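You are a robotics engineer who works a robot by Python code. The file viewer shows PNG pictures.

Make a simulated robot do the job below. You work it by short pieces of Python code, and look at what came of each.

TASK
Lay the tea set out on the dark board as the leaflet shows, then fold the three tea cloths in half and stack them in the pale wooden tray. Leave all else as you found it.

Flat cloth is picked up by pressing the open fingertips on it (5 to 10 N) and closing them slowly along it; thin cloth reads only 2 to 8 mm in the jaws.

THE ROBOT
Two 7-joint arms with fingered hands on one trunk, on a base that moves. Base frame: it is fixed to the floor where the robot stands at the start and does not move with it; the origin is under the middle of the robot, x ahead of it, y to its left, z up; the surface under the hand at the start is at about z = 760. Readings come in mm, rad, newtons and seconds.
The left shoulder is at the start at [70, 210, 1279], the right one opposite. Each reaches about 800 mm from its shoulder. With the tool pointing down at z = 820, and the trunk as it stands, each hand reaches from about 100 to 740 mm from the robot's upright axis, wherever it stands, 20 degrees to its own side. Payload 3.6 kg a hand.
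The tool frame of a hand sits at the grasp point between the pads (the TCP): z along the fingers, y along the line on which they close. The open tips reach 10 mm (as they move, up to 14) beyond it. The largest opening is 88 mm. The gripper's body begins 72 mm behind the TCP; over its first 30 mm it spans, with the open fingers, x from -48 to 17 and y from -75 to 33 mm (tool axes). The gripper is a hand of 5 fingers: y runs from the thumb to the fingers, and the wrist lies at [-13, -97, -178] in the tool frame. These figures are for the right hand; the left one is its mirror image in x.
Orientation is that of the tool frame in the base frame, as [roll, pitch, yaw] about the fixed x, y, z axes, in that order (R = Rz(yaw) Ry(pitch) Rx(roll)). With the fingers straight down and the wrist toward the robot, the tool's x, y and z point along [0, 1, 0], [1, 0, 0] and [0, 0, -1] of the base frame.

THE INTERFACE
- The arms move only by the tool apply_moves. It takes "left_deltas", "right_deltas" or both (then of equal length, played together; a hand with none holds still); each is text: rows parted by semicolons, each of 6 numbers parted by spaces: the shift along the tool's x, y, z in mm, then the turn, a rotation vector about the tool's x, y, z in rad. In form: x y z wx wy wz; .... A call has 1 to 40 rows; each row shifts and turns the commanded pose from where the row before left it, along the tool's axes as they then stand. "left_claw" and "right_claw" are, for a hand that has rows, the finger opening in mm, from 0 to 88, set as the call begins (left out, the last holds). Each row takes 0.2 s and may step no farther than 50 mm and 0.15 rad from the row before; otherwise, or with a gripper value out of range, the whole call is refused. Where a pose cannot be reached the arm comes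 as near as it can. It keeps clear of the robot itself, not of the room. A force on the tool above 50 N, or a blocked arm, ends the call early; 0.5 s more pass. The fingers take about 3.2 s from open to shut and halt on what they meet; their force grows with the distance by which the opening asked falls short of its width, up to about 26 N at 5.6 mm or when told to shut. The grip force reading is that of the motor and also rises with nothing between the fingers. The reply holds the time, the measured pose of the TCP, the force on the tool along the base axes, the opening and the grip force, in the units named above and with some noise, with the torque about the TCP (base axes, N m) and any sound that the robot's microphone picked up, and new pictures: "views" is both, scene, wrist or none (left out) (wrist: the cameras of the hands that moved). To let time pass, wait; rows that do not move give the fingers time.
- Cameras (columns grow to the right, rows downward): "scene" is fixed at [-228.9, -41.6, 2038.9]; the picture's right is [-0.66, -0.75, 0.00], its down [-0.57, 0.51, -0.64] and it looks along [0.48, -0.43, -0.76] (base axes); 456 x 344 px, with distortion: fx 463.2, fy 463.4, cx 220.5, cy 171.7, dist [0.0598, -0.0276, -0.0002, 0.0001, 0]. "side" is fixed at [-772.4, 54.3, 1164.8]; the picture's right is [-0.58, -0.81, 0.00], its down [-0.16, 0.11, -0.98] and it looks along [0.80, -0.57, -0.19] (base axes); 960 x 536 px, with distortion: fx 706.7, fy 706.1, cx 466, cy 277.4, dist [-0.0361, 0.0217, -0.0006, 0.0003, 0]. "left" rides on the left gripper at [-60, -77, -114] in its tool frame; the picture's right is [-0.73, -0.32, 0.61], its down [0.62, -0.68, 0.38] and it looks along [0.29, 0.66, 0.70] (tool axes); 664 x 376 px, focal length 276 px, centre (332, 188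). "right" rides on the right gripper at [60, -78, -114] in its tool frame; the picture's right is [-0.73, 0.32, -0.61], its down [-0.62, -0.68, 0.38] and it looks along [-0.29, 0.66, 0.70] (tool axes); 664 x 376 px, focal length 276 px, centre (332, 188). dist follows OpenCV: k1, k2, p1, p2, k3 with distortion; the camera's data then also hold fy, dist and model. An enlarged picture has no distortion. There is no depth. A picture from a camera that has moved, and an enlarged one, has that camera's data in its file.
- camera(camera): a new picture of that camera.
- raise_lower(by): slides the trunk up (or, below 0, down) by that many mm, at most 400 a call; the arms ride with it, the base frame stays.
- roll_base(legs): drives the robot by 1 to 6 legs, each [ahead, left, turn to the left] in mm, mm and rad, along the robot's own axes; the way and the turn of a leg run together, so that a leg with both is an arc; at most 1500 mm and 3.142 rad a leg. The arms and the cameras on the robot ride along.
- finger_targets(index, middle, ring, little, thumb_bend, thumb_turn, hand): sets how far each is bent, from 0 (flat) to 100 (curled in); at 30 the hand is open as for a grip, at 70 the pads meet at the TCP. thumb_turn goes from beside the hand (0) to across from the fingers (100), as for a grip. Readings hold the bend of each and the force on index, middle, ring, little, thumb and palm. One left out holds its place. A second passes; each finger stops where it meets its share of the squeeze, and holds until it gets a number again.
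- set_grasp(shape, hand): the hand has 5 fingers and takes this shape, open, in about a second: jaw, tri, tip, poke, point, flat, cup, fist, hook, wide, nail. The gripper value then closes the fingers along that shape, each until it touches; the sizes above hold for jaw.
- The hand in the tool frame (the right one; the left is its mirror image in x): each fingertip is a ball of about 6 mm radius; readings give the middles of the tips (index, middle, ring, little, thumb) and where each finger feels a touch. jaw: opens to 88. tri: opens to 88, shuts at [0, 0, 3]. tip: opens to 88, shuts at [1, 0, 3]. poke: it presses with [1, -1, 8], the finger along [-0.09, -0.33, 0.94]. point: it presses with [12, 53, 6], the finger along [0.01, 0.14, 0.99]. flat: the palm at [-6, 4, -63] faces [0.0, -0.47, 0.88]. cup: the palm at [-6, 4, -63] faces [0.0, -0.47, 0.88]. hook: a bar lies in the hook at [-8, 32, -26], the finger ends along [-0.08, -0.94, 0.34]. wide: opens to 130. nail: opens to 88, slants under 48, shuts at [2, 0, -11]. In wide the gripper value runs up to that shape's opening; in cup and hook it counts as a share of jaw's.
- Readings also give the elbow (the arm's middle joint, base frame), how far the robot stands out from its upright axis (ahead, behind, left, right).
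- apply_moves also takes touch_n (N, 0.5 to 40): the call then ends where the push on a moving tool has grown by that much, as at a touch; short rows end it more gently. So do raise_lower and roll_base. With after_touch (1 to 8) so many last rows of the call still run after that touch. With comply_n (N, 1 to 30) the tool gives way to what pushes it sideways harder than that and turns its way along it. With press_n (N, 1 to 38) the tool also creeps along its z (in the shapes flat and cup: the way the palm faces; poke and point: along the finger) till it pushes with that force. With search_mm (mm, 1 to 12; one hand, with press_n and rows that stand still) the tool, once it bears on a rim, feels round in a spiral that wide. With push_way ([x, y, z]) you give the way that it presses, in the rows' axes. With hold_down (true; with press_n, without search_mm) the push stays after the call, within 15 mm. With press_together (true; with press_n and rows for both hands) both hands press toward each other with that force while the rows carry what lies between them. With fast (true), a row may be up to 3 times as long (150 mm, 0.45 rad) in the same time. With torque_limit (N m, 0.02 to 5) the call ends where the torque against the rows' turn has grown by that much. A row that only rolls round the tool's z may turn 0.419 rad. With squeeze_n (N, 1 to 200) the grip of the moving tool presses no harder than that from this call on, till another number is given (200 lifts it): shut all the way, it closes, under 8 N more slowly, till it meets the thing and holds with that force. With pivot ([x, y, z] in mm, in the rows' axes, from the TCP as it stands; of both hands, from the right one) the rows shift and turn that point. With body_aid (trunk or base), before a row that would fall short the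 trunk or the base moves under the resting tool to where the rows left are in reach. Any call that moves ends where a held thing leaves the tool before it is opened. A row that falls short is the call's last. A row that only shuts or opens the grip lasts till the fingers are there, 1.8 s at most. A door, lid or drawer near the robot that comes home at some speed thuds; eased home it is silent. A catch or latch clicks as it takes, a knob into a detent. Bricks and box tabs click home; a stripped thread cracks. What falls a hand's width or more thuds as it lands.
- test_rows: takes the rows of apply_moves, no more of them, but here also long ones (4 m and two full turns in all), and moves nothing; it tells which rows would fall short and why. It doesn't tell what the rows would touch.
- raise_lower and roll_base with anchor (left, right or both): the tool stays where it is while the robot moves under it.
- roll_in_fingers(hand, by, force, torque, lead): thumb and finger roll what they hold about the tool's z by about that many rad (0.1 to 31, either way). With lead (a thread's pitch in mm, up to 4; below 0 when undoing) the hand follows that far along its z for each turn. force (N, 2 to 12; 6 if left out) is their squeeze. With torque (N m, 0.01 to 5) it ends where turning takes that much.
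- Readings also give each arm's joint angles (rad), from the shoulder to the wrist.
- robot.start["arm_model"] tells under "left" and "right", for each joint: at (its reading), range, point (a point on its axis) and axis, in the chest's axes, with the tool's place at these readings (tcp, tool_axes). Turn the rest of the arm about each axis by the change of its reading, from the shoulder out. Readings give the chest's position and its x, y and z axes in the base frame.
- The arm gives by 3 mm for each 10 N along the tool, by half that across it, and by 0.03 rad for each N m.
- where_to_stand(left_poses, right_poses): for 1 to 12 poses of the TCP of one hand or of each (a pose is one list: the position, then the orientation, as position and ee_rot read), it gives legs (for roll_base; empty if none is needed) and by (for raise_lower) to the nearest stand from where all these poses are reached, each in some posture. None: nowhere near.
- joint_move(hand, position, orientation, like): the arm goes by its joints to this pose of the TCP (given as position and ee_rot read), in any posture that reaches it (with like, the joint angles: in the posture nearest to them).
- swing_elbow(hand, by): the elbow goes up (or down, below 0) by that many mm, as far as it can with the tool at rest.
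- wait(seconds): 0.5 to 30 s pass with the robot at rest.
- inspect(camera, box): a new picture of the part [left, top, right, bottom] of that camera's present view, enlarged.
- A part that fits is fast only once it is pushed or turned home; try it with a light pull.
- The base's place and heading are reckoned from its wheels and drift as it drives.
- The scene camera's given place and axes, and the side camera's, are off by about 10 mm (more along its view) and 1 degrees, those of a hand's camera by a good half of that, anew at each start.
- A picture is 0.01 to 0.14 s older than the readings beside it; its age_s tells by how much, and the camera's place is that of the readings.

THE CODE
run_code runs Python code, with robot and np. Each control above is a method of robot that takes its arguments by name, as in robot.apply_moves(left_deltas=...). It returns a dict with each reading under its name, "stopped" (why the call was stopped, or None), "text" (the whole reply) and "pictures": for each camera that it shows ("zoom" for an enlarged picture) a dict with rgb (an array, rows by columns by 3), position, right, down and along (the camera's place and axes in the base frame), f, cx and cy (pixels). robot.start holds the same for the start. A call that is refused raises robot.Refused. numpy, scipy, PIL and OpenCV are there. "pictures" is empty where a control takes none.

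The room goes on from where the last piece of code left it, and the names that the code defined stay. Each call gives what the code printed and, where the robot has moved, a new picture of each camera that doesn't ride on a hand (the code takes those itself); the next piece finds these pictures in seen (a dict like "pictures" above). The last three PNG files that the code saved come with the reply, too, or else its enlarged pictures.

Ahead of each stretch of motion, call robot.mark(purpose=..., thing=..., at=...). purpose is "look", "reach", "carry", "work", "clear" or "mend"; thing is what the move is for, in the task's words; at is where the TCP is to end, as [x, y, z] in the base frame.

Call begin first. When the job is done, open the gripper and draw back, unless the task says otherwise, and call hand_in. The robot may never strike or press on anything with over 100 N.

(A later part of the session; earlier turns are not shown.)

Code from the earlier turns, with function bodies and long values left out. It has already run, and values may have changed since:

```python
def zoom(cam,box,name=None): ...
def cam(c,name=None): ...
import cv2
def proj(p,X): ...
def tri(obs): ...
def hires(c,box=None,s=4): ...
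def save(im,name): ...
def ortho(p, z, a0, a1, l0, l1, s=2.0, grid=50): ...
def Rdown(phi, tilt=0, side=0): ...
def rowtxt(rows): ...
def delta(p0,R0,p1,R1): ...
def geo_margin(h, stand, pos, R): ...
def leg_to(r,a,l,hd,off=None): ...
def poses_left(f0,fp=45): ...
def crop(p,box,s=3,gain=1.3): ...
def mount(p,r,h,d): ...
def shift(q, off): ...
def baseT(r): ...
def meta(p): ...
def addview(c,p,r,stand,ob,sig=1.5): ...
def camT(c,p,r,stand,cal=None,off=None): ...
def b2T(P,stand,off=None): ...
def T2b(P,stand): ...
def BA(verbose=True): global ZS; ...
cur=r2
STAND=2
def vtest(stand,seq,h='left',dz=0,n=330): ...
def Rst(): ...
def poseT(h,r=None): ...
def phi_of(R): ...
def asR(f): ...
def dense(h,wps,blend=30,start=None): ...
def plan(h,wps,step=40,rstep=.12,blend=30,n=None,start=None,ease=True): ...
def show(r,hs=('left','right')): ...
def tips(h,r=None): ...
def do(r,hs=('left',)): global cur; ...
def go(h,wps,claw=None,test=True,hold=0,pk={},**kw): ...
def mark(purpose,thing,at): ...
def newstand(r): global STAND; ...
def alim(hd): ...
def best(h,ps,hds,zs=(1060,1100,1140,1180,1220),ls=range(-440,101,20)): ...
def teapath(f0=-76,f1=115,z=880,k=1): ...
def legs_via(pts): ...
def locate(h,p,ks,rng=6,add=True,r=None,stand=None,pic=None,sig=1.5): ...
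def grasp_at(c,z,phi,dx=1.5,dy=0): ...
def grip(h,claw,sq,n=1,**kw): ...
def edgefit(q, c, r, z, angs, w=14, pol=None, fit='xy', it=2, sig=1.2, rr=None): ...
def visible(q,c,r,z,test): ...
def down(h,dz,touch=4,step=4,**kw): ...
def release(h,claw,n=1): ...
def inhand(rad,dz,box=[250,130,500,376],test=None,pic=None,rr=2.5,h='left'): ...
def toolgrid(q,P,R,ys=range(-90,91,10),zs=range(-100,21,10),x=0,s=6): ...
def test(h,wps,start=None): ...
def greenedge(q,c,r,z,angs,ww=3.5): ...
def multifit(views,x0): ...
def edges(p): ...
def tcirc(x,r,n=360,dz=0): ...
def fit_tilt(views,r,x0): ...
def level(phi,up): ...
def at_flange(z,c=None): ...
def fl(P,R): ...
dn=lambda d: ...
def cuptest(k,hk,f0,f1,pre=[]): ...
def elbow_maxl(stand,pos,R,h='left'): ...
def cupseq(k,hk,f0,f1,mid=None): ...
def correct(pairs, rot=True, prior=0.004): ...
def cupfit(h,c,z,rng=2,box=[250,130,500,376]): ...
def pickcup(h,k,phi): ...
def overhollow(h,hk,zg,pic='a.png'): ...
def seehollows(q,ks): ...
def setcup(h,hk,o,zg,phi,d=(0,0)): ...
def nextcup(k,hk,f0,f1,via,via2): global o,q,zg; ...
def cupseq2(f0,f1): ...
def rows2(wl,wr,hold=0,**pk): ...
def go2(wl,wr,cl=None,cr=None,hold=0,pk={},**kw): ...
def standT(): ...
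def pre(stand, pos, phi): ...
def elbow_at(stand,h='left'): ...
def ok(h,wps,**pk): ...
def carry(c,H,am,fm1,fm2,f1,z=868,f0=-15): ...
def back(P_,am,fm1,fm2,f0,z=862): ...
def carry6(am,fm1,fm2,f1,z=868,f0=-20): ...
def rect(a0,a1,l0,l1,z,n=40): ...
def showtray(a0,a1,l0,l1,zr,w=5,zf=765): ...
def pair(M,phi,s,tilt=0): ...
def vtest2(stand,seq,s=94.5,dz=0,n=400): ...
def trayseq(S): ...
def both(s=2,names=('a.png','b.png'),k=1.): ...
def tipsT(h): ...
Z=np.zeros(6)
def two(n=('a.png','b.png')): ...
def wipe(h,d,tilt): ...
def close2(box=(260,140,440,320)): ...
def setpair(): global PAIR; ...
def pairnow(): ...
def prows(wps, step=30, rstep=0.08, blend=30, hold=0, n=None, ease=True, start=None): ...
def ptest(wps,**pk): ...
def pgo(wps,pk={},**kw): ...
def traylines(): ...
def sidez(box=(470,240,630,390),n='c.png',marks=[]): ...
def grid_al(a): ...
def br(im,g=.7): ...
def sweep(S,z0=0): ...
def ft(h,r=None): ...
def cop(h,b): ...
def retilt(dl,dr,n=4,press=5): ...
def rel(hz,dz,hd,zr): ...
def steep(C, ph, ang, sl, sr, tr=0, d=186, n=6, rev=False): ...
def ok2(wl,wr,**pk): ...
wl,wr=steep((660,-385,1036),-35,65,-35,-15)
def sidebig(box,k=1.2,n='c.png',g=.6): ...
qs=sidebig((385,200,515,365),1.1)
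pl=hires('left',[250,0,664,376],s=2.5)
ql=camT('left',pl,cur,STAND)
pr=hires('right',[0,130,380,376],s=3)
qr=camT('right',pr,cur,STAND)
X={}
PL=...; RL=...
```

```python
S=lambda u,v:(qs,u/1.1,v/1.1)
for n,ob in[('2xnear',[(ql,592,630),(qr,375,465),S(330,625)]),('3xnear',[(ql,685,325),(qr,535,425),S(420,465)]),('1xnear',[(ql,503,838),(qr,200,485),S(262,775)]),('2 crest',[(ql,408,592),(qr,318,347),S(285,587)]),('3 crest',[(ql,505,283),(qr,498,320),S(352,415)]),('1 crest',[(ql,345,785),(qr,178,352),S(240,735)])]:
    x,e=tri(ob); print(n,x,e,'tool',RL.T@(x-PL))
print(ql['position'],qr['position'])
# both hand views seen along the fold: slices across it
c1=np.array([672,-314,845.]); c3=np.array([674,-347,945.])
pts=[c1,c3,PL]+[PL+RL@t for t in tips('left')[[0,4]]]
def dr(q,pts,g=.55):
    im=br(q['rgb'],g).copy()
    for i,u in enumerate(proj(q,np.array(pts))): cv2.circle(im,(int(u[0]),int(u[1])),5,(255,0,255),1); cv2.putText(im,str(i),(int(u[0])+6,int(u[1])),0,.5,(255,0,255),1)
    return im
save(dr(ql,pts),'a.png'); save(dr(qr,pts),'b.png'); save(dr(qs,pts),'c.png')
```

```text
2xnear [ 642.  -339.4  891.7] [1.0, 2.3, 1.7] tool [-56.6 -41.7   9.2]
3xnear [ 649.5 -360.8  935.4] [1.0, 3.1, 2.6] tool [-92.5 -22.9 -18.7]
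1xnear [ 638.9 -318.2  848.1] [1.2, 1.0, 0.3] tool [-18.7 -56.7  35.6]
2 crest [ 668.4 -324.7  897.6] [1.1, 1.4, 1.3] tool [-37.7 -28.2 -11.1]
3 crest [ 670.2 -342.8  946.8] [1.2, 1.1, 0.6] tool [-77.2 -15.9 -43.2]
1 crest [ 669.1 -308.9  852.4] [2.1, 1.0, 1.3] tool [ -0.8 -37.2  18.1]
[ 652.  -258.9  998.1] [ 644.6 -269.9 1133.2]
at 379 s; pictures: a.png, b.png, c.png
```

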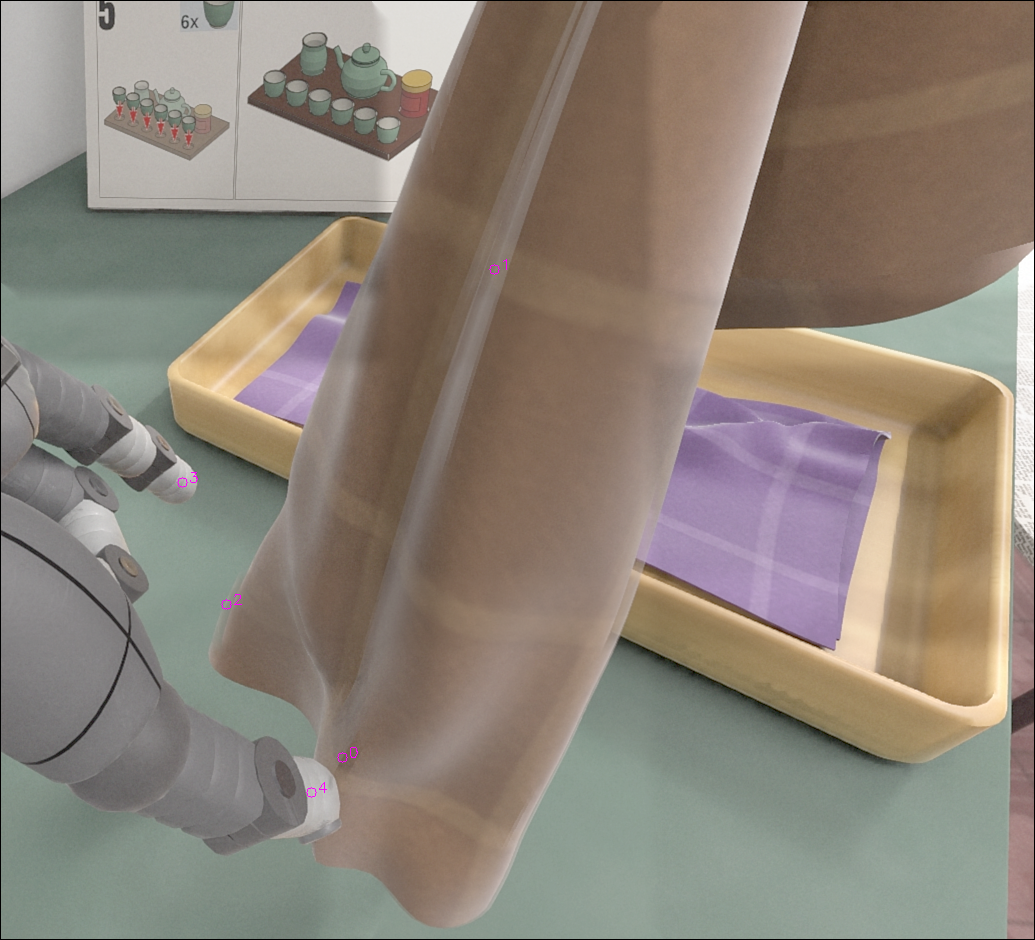

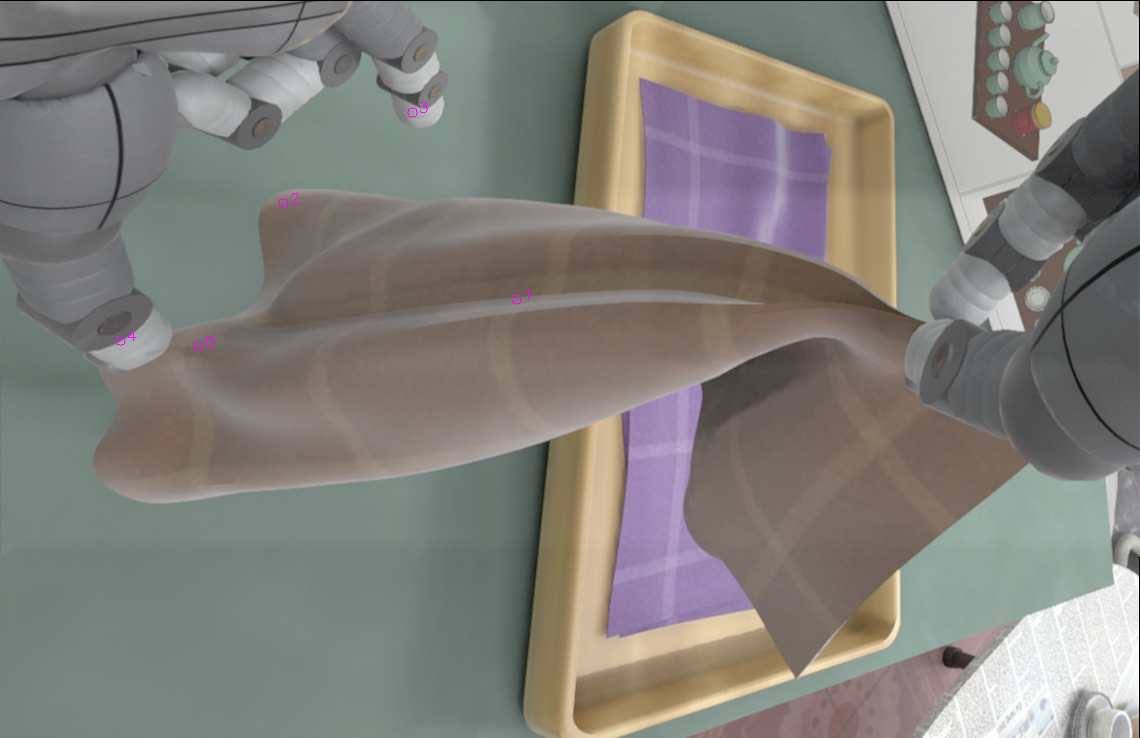

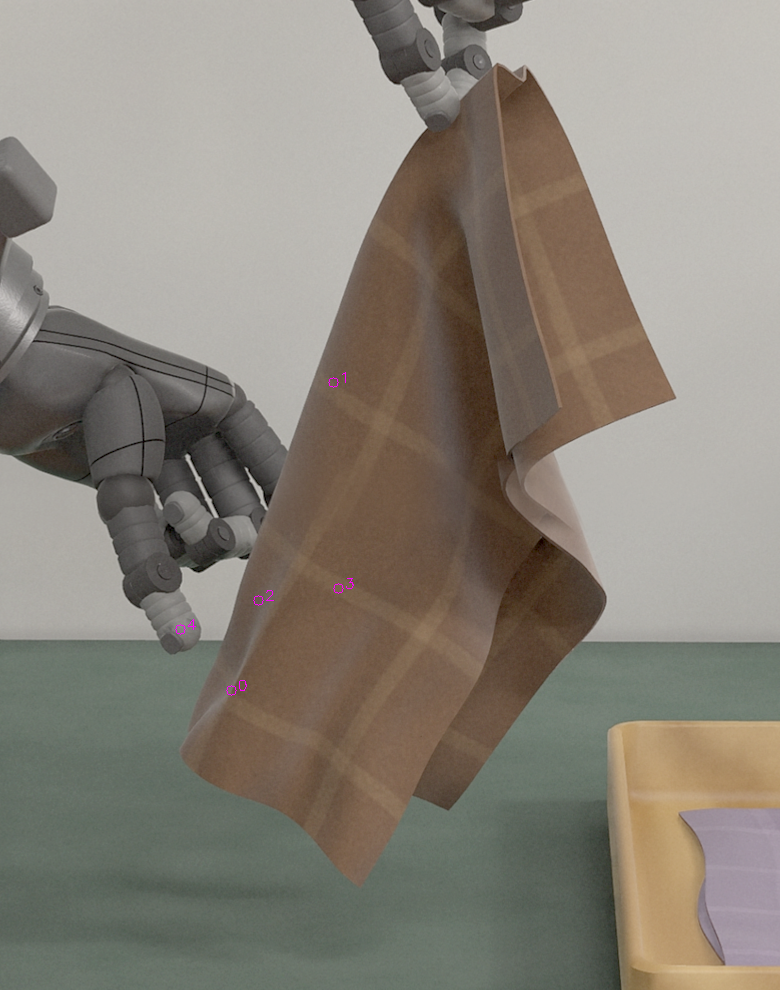

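```python
save(np.hstack([br(ortho(qr,z,610,740,-380,-270,s=5,grid=10),.45) for z in(849,894)]),'a.png')
save(np.hstack([br(ortho(ql,z,610,740,-380,-270,s=5,grid=10),.5) for z in(849,894)]),'b.png')
```

```text
at 379 s; pictures: a.png, b.png
```

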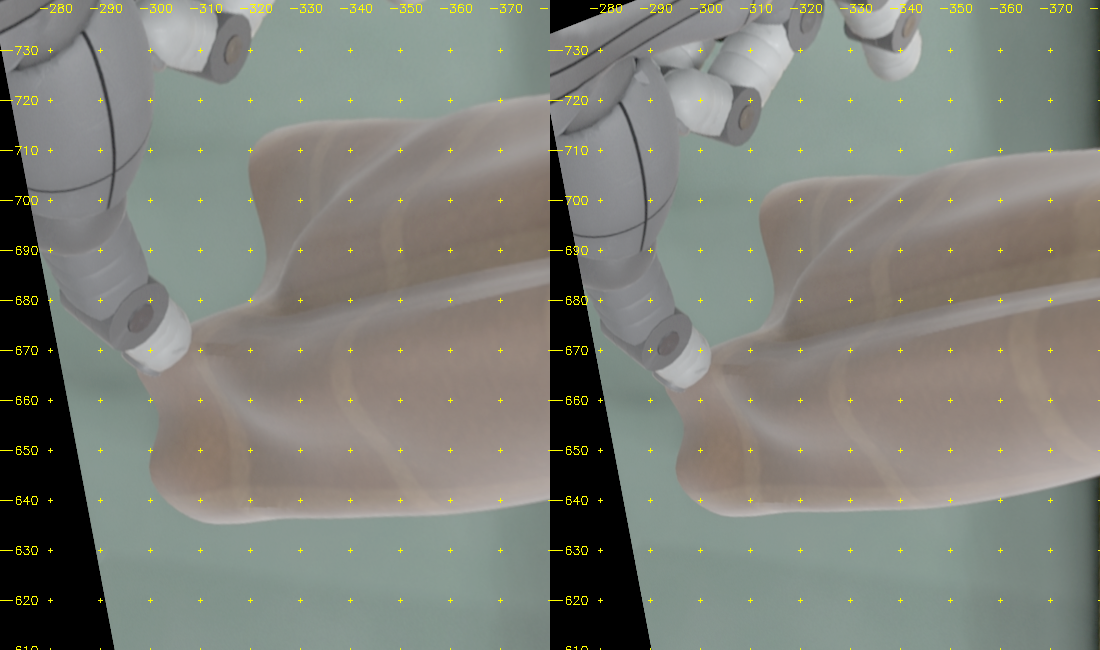

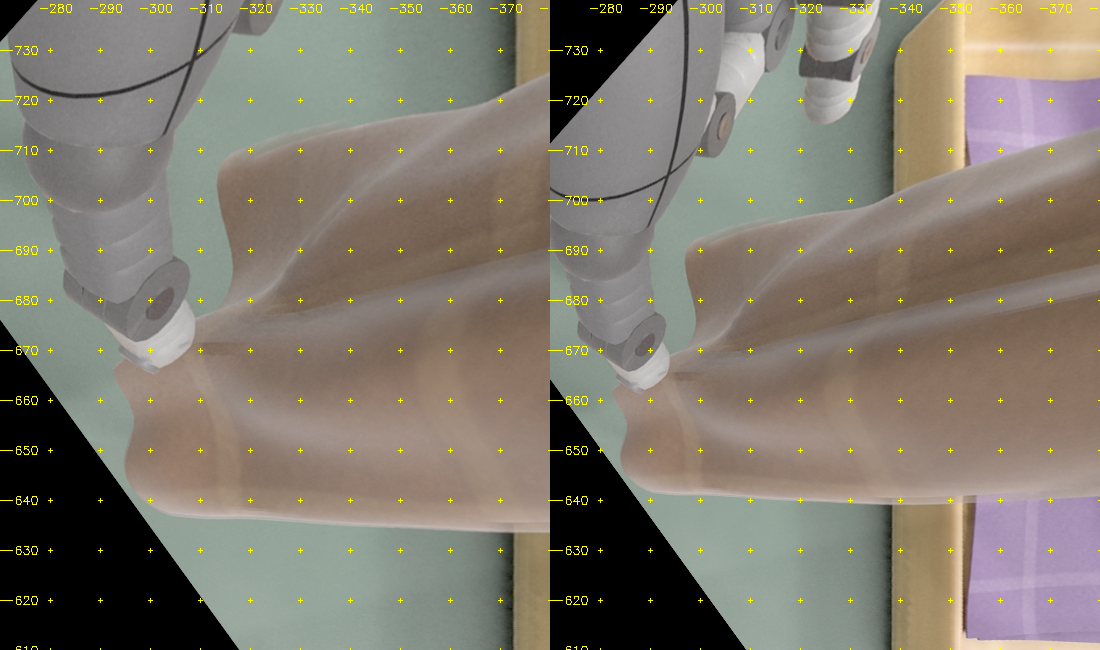

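```python
Rg=Rdown(-13.3,0,-50); G=np.array([671.5,-343,864.]); print(Rg[:,2])
go('left',[(G-Rg[:,2]*48+[6,6,-4],Rdown(-18,0,-47)),(G-Rg[:,2]*36,Rg),(G-Rg[:,2]*24,Rg)],claw=88,pk=dict(step=10,rstep=.07,blend=8))
pr=hires('right',[0,90,380,376],s=3); qr=camT('right',pr,cur,STAND); pl=hires('left',[250,0,664,376],s=2.5); ql=camT('left',pl,cur,STAND)
pts=[G+Rg@t for t in tips('left')[[0,4]]]+[G]; print(tips('left')[[0,4]])
save(dr(ql,pts),'a.png'); save(dr(qr,pts,.5),'b.png'); save(br(ortho(qr,864,610,740,-380,-270,s=5,grid=10),.45),'c.png')
```

```text
[-0.2 -0.7 -0.6]
t 381.5 stopped None base [ 411.8 -102.6] -55.8 chest z 1381.1
  left [ 675.  -325.4  879.2] phi -13.6 z [-0.181, -0.744] F [ 0.2  1.5 -4. ] w 81.7 gf 0.1 ff [0.1, 0.0, 0.0, 0.0, 0.1, 0.0] elbow [ 497.    67.6 1124. ] q [-0.66, -0.13, -0.13, 1.82, -0.48, -0.14, 1.41]
  > left joints allow a turn about the tool's z of: [4.887, 0.0]
[[ -0.2  48.4   1.8]
 [ -0.3 -49.6   1. ]]
at 388 s; pictures: scene, side, a.png, b.png, c.png
```

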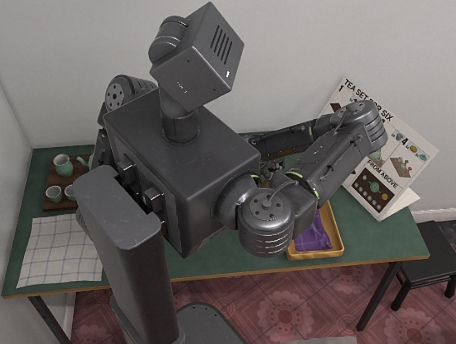

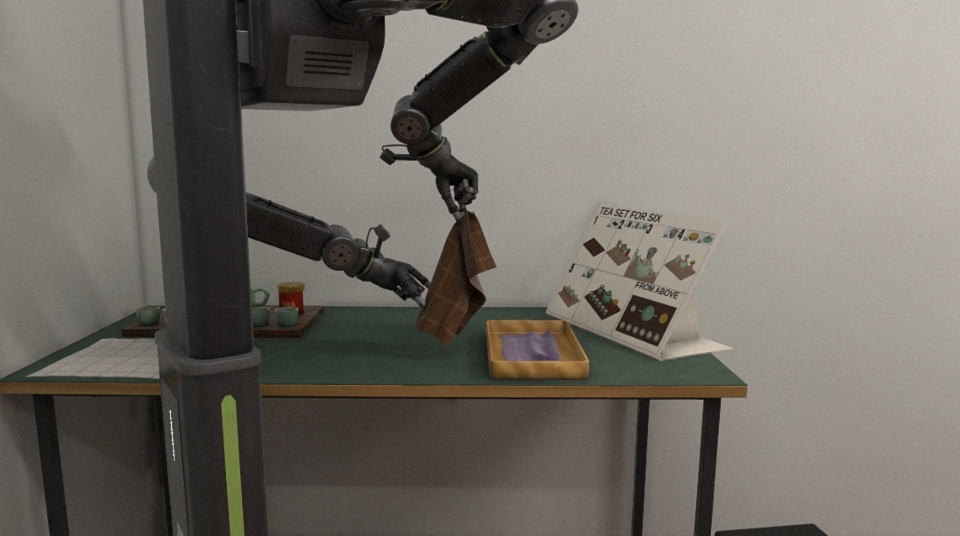

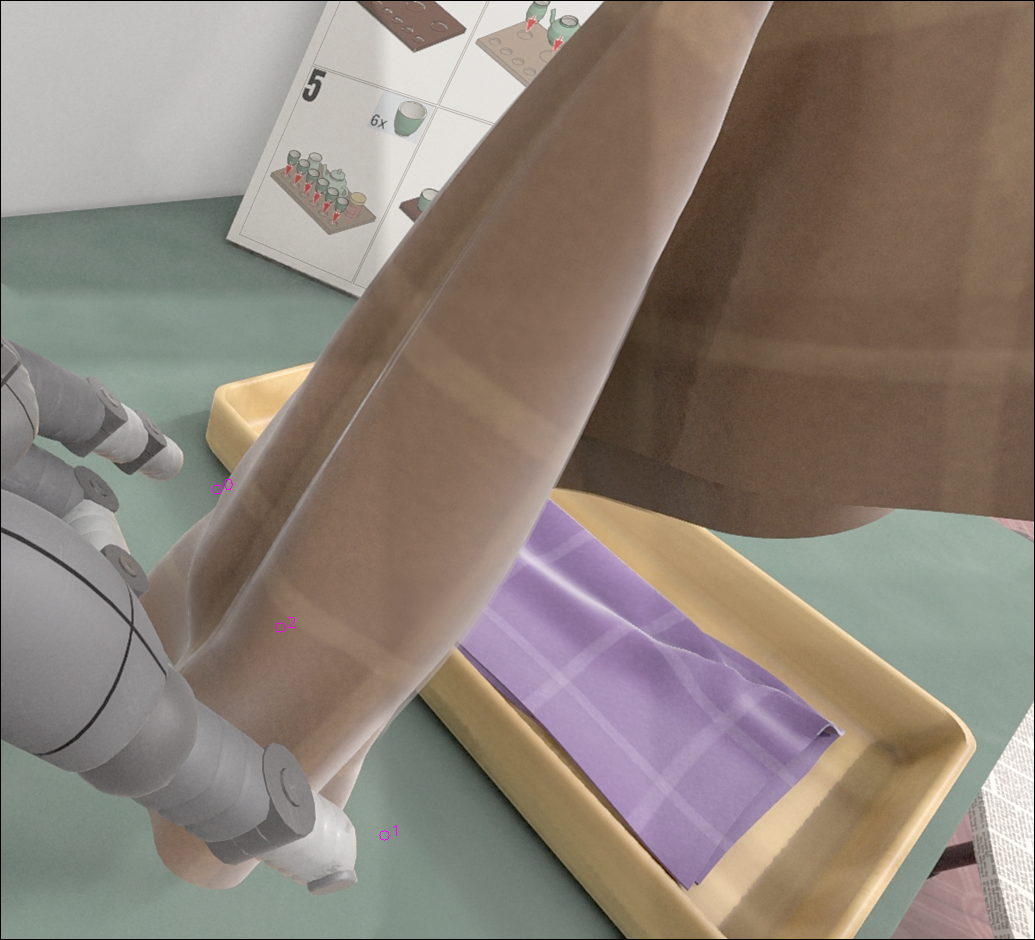

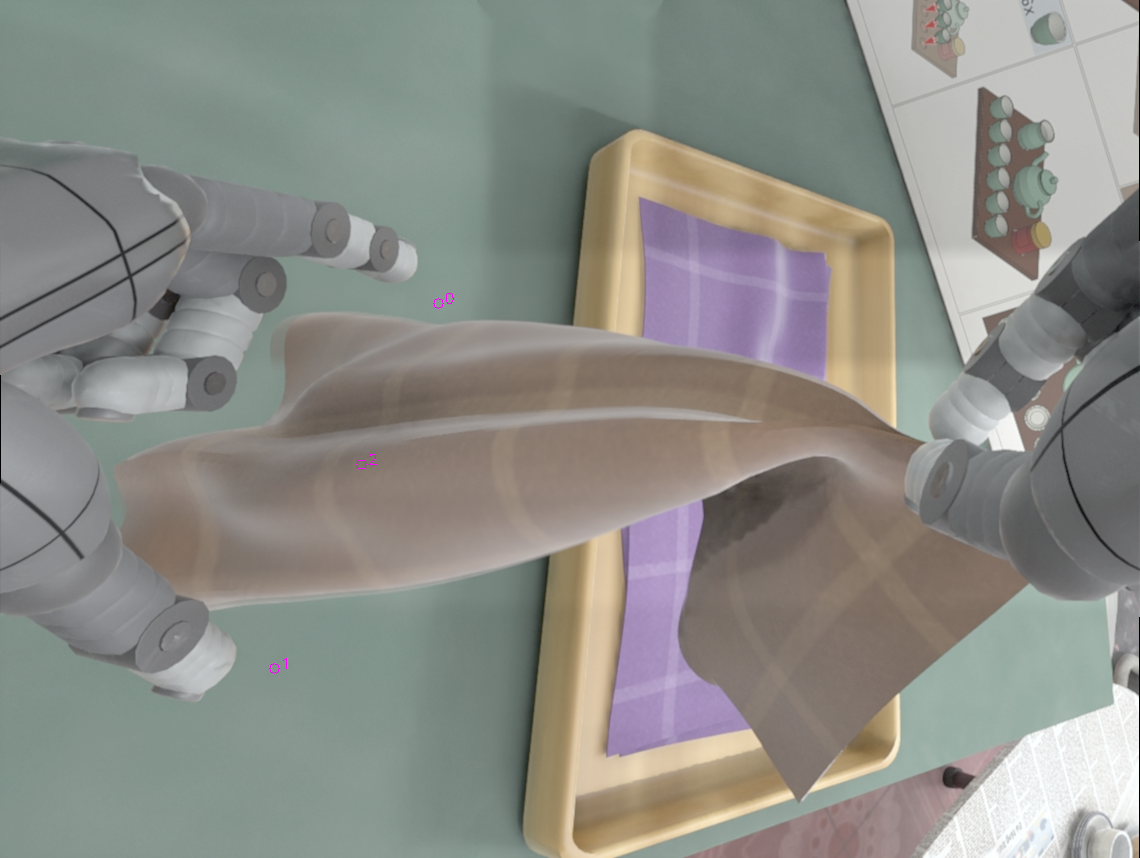

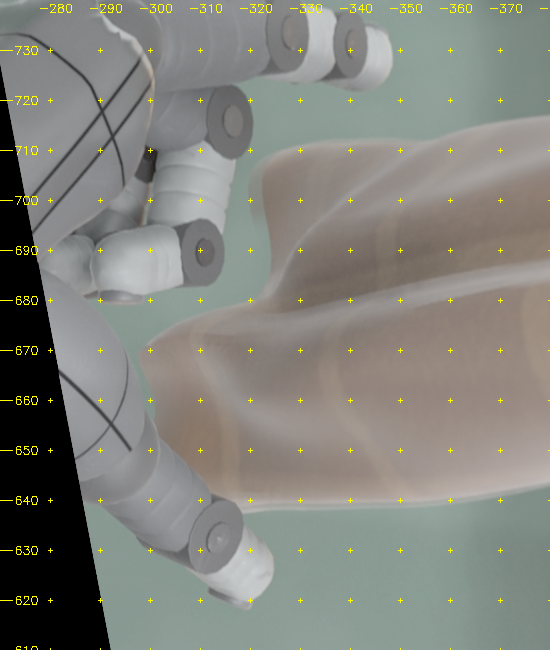

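```python
G2=G+Rg[:,1]*3+Rg[:,2]*1
go('left',[(G2,Rg)],pk=dict(step=8))
pr=zoom('right',[0,120,200,340]); a_=br(pr['rgb'],.5)
do(robot.apply_moves(left_deltas=rowtxt([Z]*6),left_claw=0,squeeze_n=7.5))
for i in range(3):
    if cur['left_gripper_force']>5: break
    do(robot.apply_moves(left_deltas=rowtxt([Z]*4),left_claw=0))
print(tips('left')[[0,4]])
pr=zoom('right',[0,120,200,340]); save(np.hstack([a_,br(pr['rgb'],.5)]),'b.png')
save(br(cv2.resize(cam('left')['rgb'],None,fx=1.6,fy=1.6),.55),'a.png')
qs=sidebig((385,200,515,365),1.0)
```

```text
t 392.6 stopped None base [ 411.8 -102.6] -55.8 chest z 1381.8
  left [ 675.1 -344.2  863.9] phi -12.9 z [-0.173, -0.747] F [ 0.6  2.  -4. ] w 81.7 gf 0.1 ff [0.1, 0.0, 0.0, 0.1, 0.1, 0.0] elbow [ 610.1   80.2 1100.9] q [-0.46, 0.23, -0.52, 1.72, -1.16, -0.51, 2.46]
  > left joints allow a turn about the tool's z of: [5.236, -1.571]
t 398.4 stopped None base [ 411.8 -102.6] -55.8 chest z 1381.8
  left [ 675.  -344.   863.9] phi -12.9 z [-0.172, -0.745] F [ 0.2  0.9 -4.1] w 0.0 gf 7.6 ff [0.0, 0.1, 0.0, 0.1, 0.1, 0.0] elbow [ 610.1   80.2 1100.9] q [-0.46, 0.23, -0.52, 1.72, -1.16, -0.51, 2.46]
  > left_mean force: [0.97, 0.92, -3.92]
  > right_mean force: [-0.23, 0.96, -0.82]
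  > left joints allow a turn about the tool's z of: [5.236, -1.571]
[[-0.9  3.5  2.7]
 [ 3.  -7.6  3.2]]
at 398 s; pictures: scene, side, b.png, a.png, c.png
```

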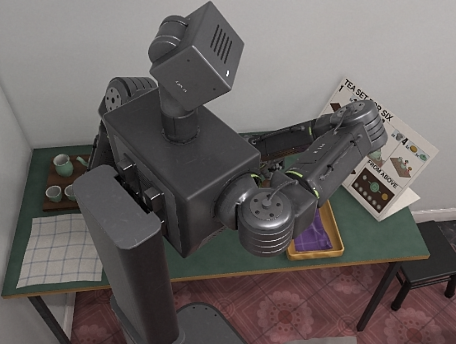

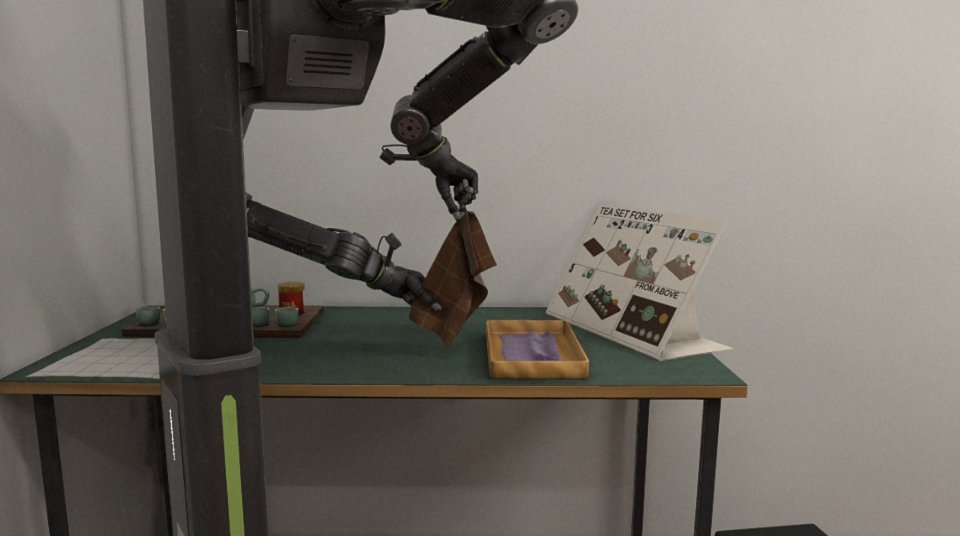

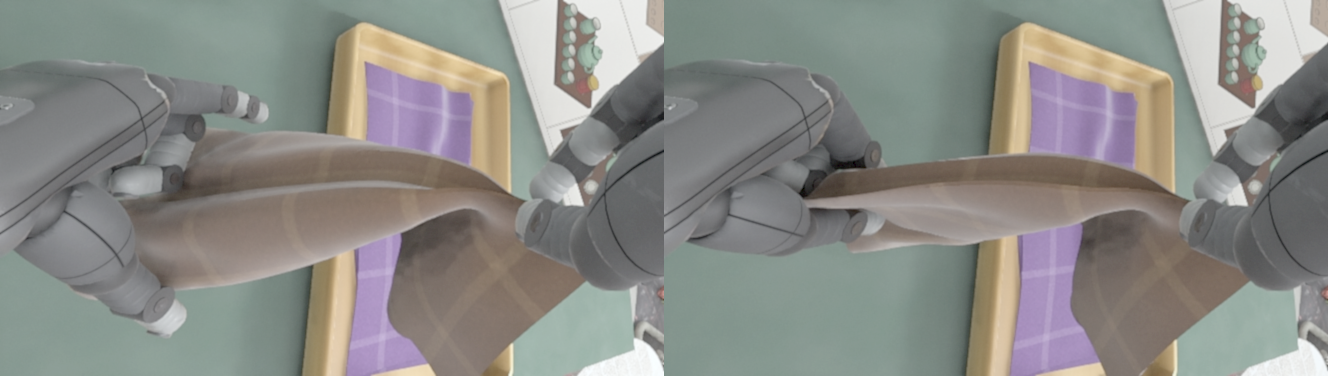

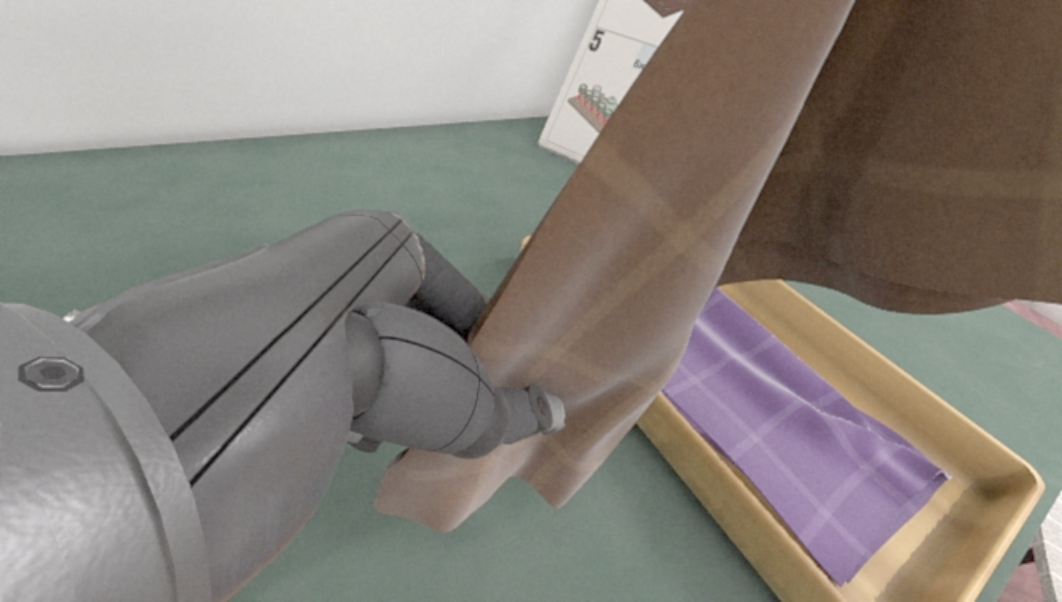

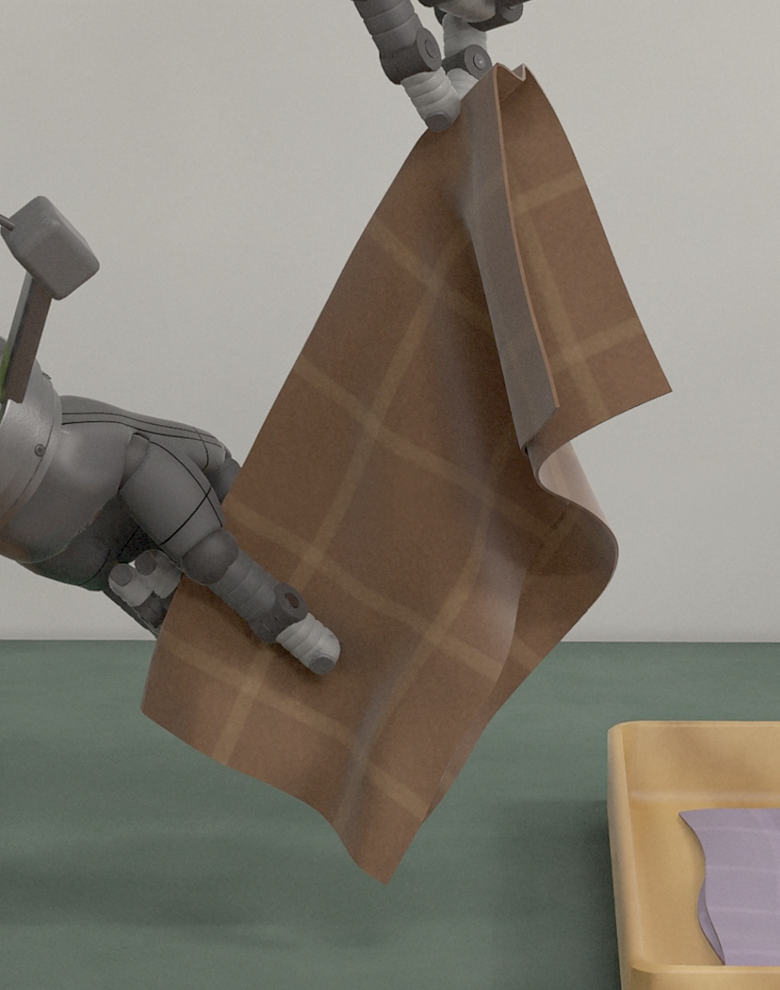

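```python
PR0,RR0=poseT('right'); PL0,RL0=poseT('left'); d0=PL0-PR0; D0=np.linalg.norm(d0); an0=np.degrees(np.arcsin(-d0[2]/D0)); f0=np.degrees(np.arctan2(-d0[0],d0[1])); print(D0,an0,f0)
def level(C,D=173,an=12.7,n=10,pw=1.3):
    wl=[];wr=[]
    for t in np.linspace(0,1,n+1)[1:]:
        s_=min(1,t*1.25); g=t**pw; c=PR0+(np.array(C)-PR0)*np.array([g,g,s_**1.2]); f=f0+(-90-f0)*g; a=np.radians(an0+(an-an0)*s_)
        u=np.array([-np.sin(np.radians(f)),np.cos(np.radians(f)),0]); dd=D0+(D-D0)*min(1,t*4)
        wl.append((c+dd*(np.cos(a)*u-[0,0,np.sin(a)]),Rdown(-13-77*g,.5,-50*(1-s_)))); wr.append((c,Rdown(-35-55*g,.5,-15*(1-s_))))
    return wl,wr
wl,wr=level((592,-408,932)); print([w[0].round(0).tolist() for w in wl]); print(ok2(wl,wr,step=12,rstep=.06,blend=4))
```

```text
177.67928973293425 75.9980600698424 -20.02964832855703
[[683.0, -325.0, 865.0], [693.0, -311.0, 866.0], [706.0, -302.0, 867.0], [721.0, -299.0, 870.0], [737.0, -302.0, 874.0], [751.0, -312.0, 880.0], [763.0, -328.0, 887.0], [770.0, -351.0, 894.0], [767.0, -379.0, 894.0], [761.0, -408.0, 894.0]]
OK 30
at 398 s; pictures: scene, side
```

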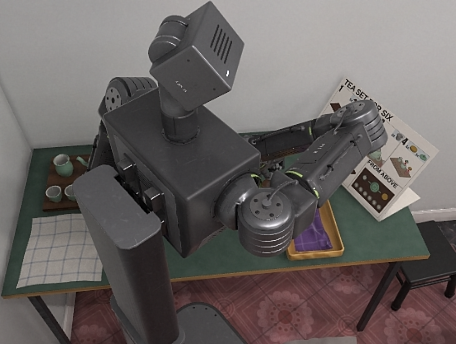

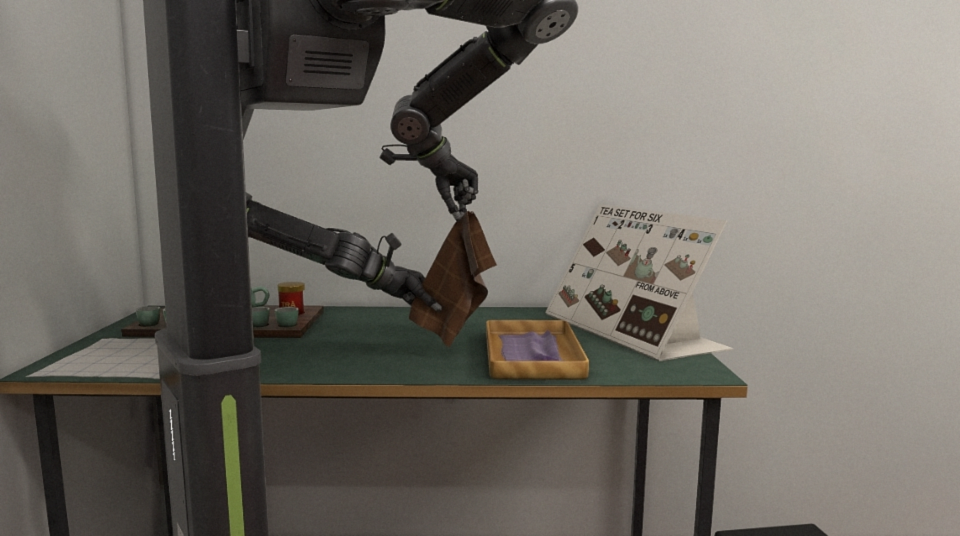

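```python
def syncrows(wl,wr,hold=0):
    a={}
    for h,w in(('left',wl),('right',wr)):
        p0,R0_=poseT(h); rows=[]
        for p1,R1 in w: rows.append(delta(p0,R0_,np.array(p1,float),R1)); p0,R0_=np.array(p1,float),R1
        a[h+'_deltas']=rowtxt(rows+[Z]*hold)
    return a
def stest(wl,wr):
    t=robot.test_rows(**syncrows(wl,wr))['text']
    return 'OK' if t.startswith('every') else ' || '.join(ln[:160] for ln in t.split('\n') if 'fall short' in ln)
def sgo(wl,wr,hold=0,**kw):
    t=stest(wl,wr)
    if t!='OK': print('NOT RUN',t); raise RuntimeError('reach')
    r=do(robot.apply_moves(**syncrows(wl,wr,hold),**kw),('left','right')); print('dist',np.linalg.norm(poseT('left')[0]-poseT('right')[0]).round(1)); return r
def eased(n):
    w=np.ones(n); w[:3]=[.3,.6,.85]; w[-3:]=[.85,.6,.3]; return np.cumsum(w)/w.sum()
def level(C,D=173,an=12.7,n=28,pw=1.3):
    wl=[];wr=[]
    for t in eased(n):
        s_=min(1,t*1.25); s_=.5*s_+.5*np.sin(s_*np.pi/2); g=t**pw; c=PR0+(np.array(C)-PR0)*np.array([g,g,s_**1.2]); f=f0+(-90-f0)*g; a=np.radians(an0+(an-an0)*s_)
        u=np.array([-np.sin(np.radians(f)),np.cos(np.radians(f)),0]); dd=D0+(D-D0)*min(1,t*4)
        wl.append((c+dd*(np.cos(a)*u-[0,0,np.sin(a)]),Rdown(-13-77*g,.5,-50*(1-s_)))); wr.append((c,Rdown(-35-55*g,.5,-15*(1-s_))))
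    return wl,wr
wl,wr=level((592,-408,932))
mark('carry','brown tea cloth',(592,-572,795))
sgo(wl,wr)
print(tips('left')[[0,4]],tips('right')[[0,4]])
qs=sidez(box=(430,240,590,390),marks=grid_al(560))
ql,qr=two()
```

```text
t 404.5 stopped None base [ 411.8 -102.6] -55.8 chest z 1381.8
  left [ 760.3 -408.6  893.7] phi -90.1 z [0.002, -0.009] F [-4.6  3.1 -3.6] w 0.0 gf 7.5 ff [0.0, 0.1, 0.0, 0.1, 0.0, 0.1] elbow [ 847.9  -43.9 1170. ] q [0.48, 0.74, -1.18, 1.73, 0.41, -0.71, 0.54]
  right [ 592.9 -408.   932. ] phi -89.8 z [0.004, -0.007] F [-0.   0.4  1.7] w 7.6 gf 7.5 ff [0.1, 0.1, 0.0, 0.1, 0.0, 0.0] elbow [ 493.6 -489.  1324. ] q [1.45, -0.15, -2.47, 1.85, 0.91, -1.42, 2.93]
  > left joints allow a turn about the tool's z of: [0.524, -0.698]
  > right joints allow a turn about the tool's z of: [0.175, -6.283]
dist 171.7
[[-3.1  2.9  3.6]
 [ 5.5 -5.9  2.3]] [[ 0.8  6.   2. ]
 [ 0.  -6.6  0.8]]
at 405 s; pictures: scene, side, c.png, a.png, b.png
```

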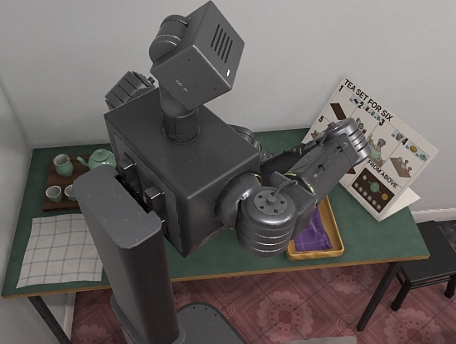

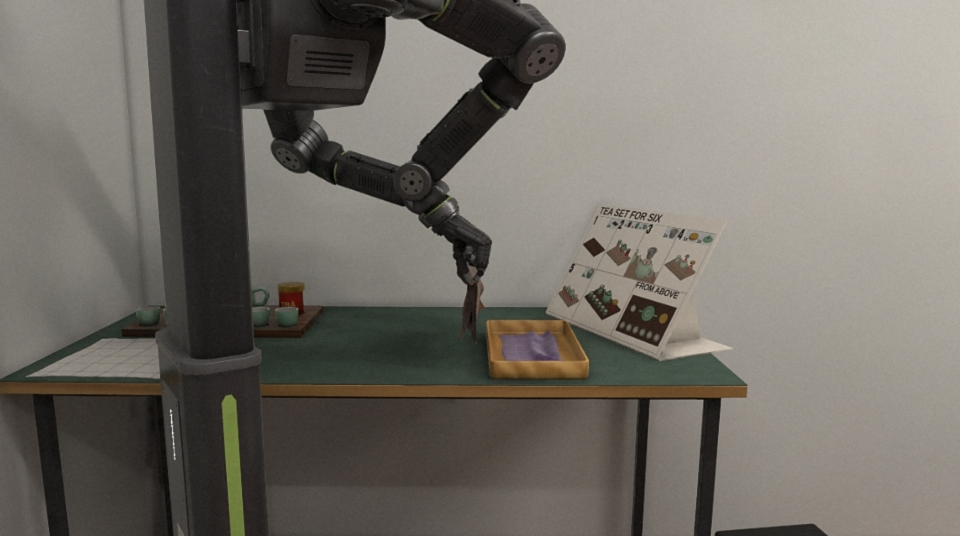

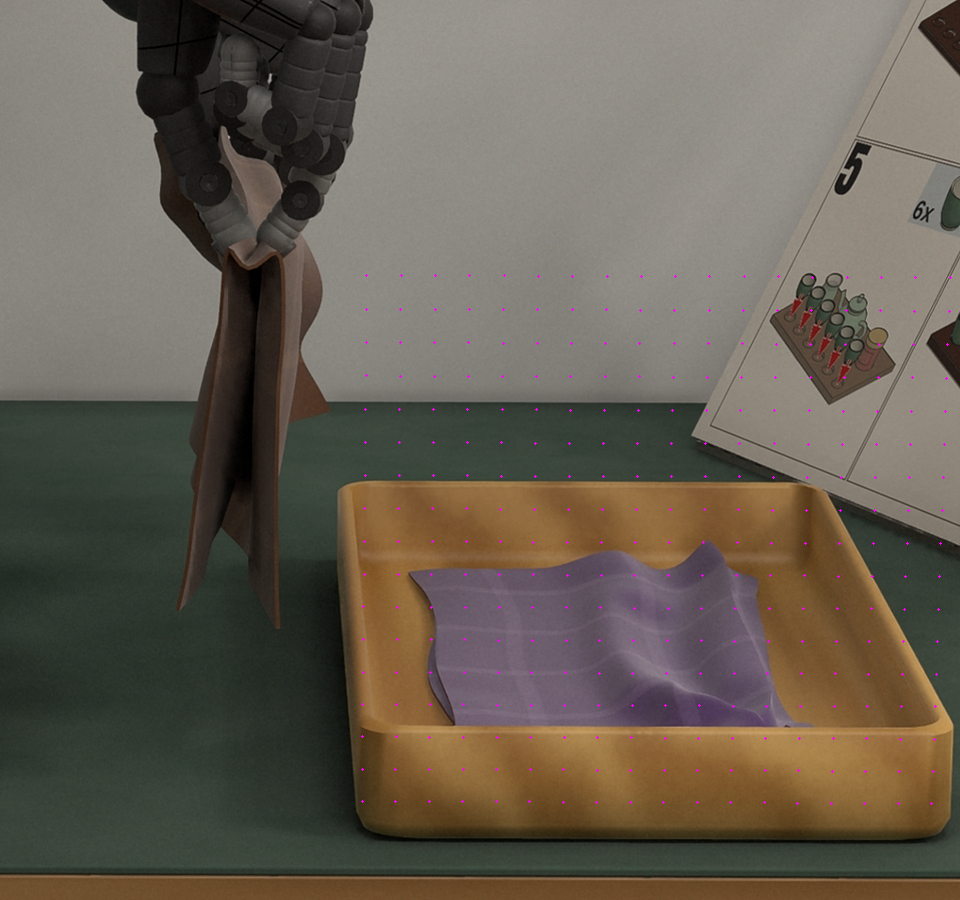

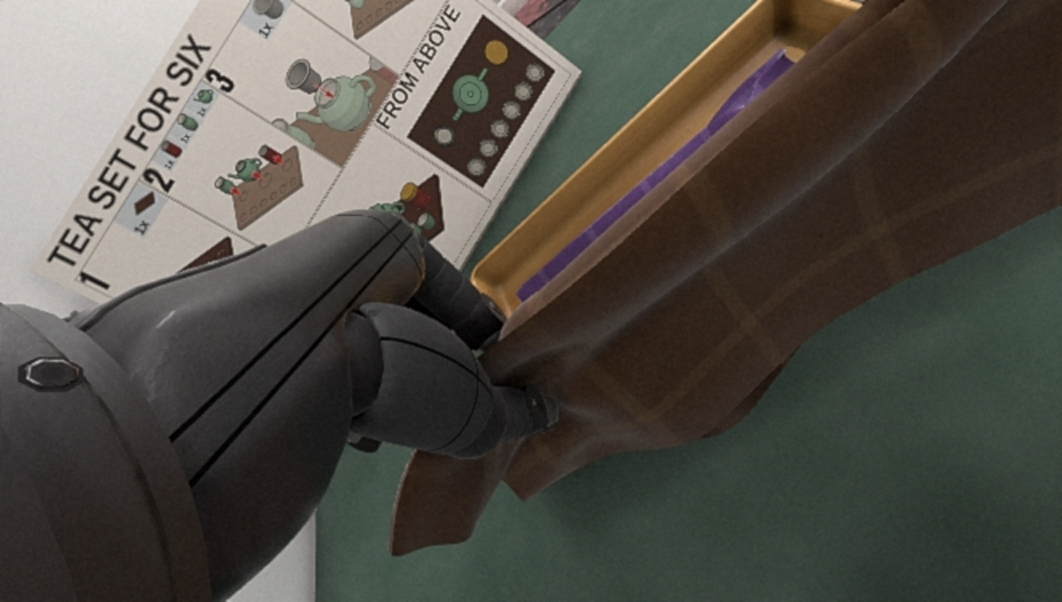

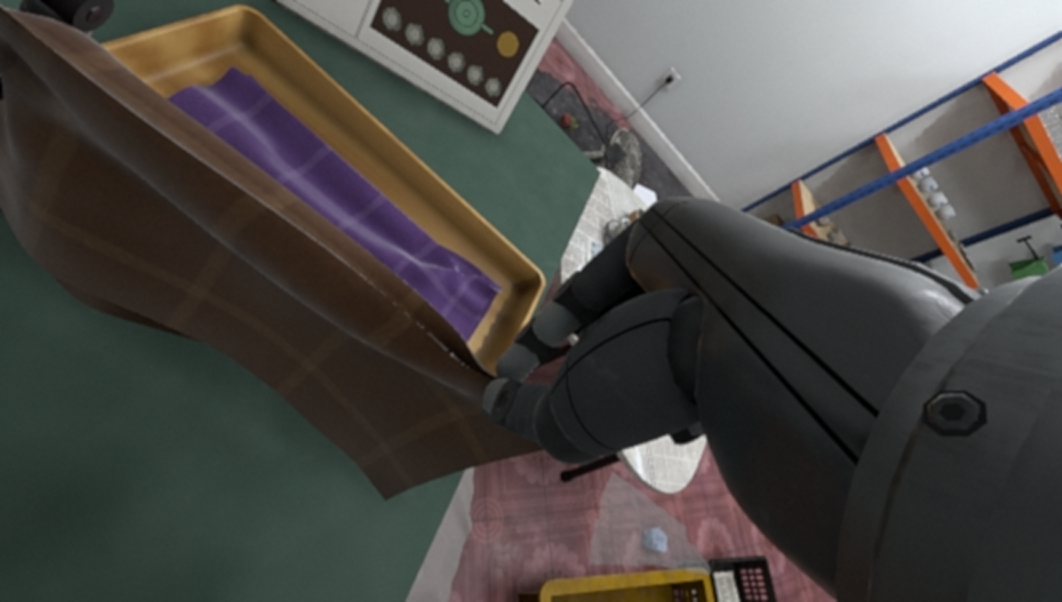

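```python
do(robot.raise_lower(by=-42),('left','right'))
from scipy.interpolate import PchipInterpolator as Pch
def sweep2(KR,KL,aR,aL,n=20,tl=(.5,.5)):
    KR=np.array(KR,float); KL=np.array(KL,float); s=np.r_[0,np.cumsum(np.linalg.norm(np.diff(KR,axis=0),axis=1))]; t=eased(n)*s[-1]
    r_=Pch(s,KR)(t); l_=Pch(s,KL)(t)
    return [((aL,*p),Rdown(-90,tl[0])) for p in l_],[((aR,*p),Rdown(-90,tl[1])) for p in r_]
PL,_=poseT('left'); PR,_=poseT('right')
wl,wr=sweep2([PR[1:],(-434,884),(-468,860),(-498,836),(-533,811),(-575,796)],[PL[1:],(-432,847),(-454,827),(-470,815),(-498,803),(-539,794)],592.5,761)
sgo(wl,wr)
print(tips('left')[[0,4]],tips('right')[[0,4]])
qs=sidez(box=(470,290,630,390))
ql,qr=two()
```

```text
t 406.2 stopped None base [ 411.8 -102.6] -55.8 chest z 1339.2
  left [ 760.4 -408.1  852.1] phi -90.1 z [0.002, -0.009] F [-4.3  3.2 -3.8] w 0.0 gf 7.8 ff [0.0, 0.0, 0.1, 0.1, 0.0, 0.1] elbow [ 849.3  -44.2 1128. ] q [0.48, 0.74, -1.18, 1.73, 0.41, -0.71, 0.55]
  right [ 592.8 -407.8  890.5] phi -89.7 z [0.002, -0.007] F [-0.9  0.2  1.7] w 7.6 gf 7.9 ff [0.0, 0.1, 0.0, 0.1, 0.0, 0.1] elbow [ 496.  -487.3 1285. ] q [1.47, -0.16, -2.48, 1.85, 0.92, -1.41, 2.94]
t 410.8 stopped None base [ 411.8 -102.6] -55.8 chest z 1340.3
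  left [ 760.  -540.4  793.4] phi -90.1 z [0.002, -0.007] F [-4.9  3.1 -3.4] w 0.0 gf 7.3 ff [0.1, 0.1, 0.0, 0.0, 0.0, 0.0] elbow [ 783.7 -185.4 1117. ] q [0.72, 0.26, -1.3, 0.94, 0.68, -0.47, 0.27]
  right [ 590.4 -575.9  795.3] phi -90.3 z [0.002, -0.006] F [-0.2  0.5  1.3] w 7.6 gf 7.5 ff [0.0, 0.0, 0.0, 0.0, 0.0, 0.0] elbow [ 377.7 -523.4 1183. ] q [1.08, 0.25, -2.16, 1.29, 0.52, -1.17, 2.33]
  > left joints allow a turn about the tool's z of: [0.0, -0.873]
  > right joints allow a turn about the tool's z of: [1.222, -2.618]
dist 173.2
[[-3.1  2.9  3.6]
 [ 5.5 -5.9  2.3]] [[ 0.8  6.   2. ]
 [ 0.  -6.6  0.8]]
at 411 s; pictures: scene, side, c.png, a.png, b.png
```

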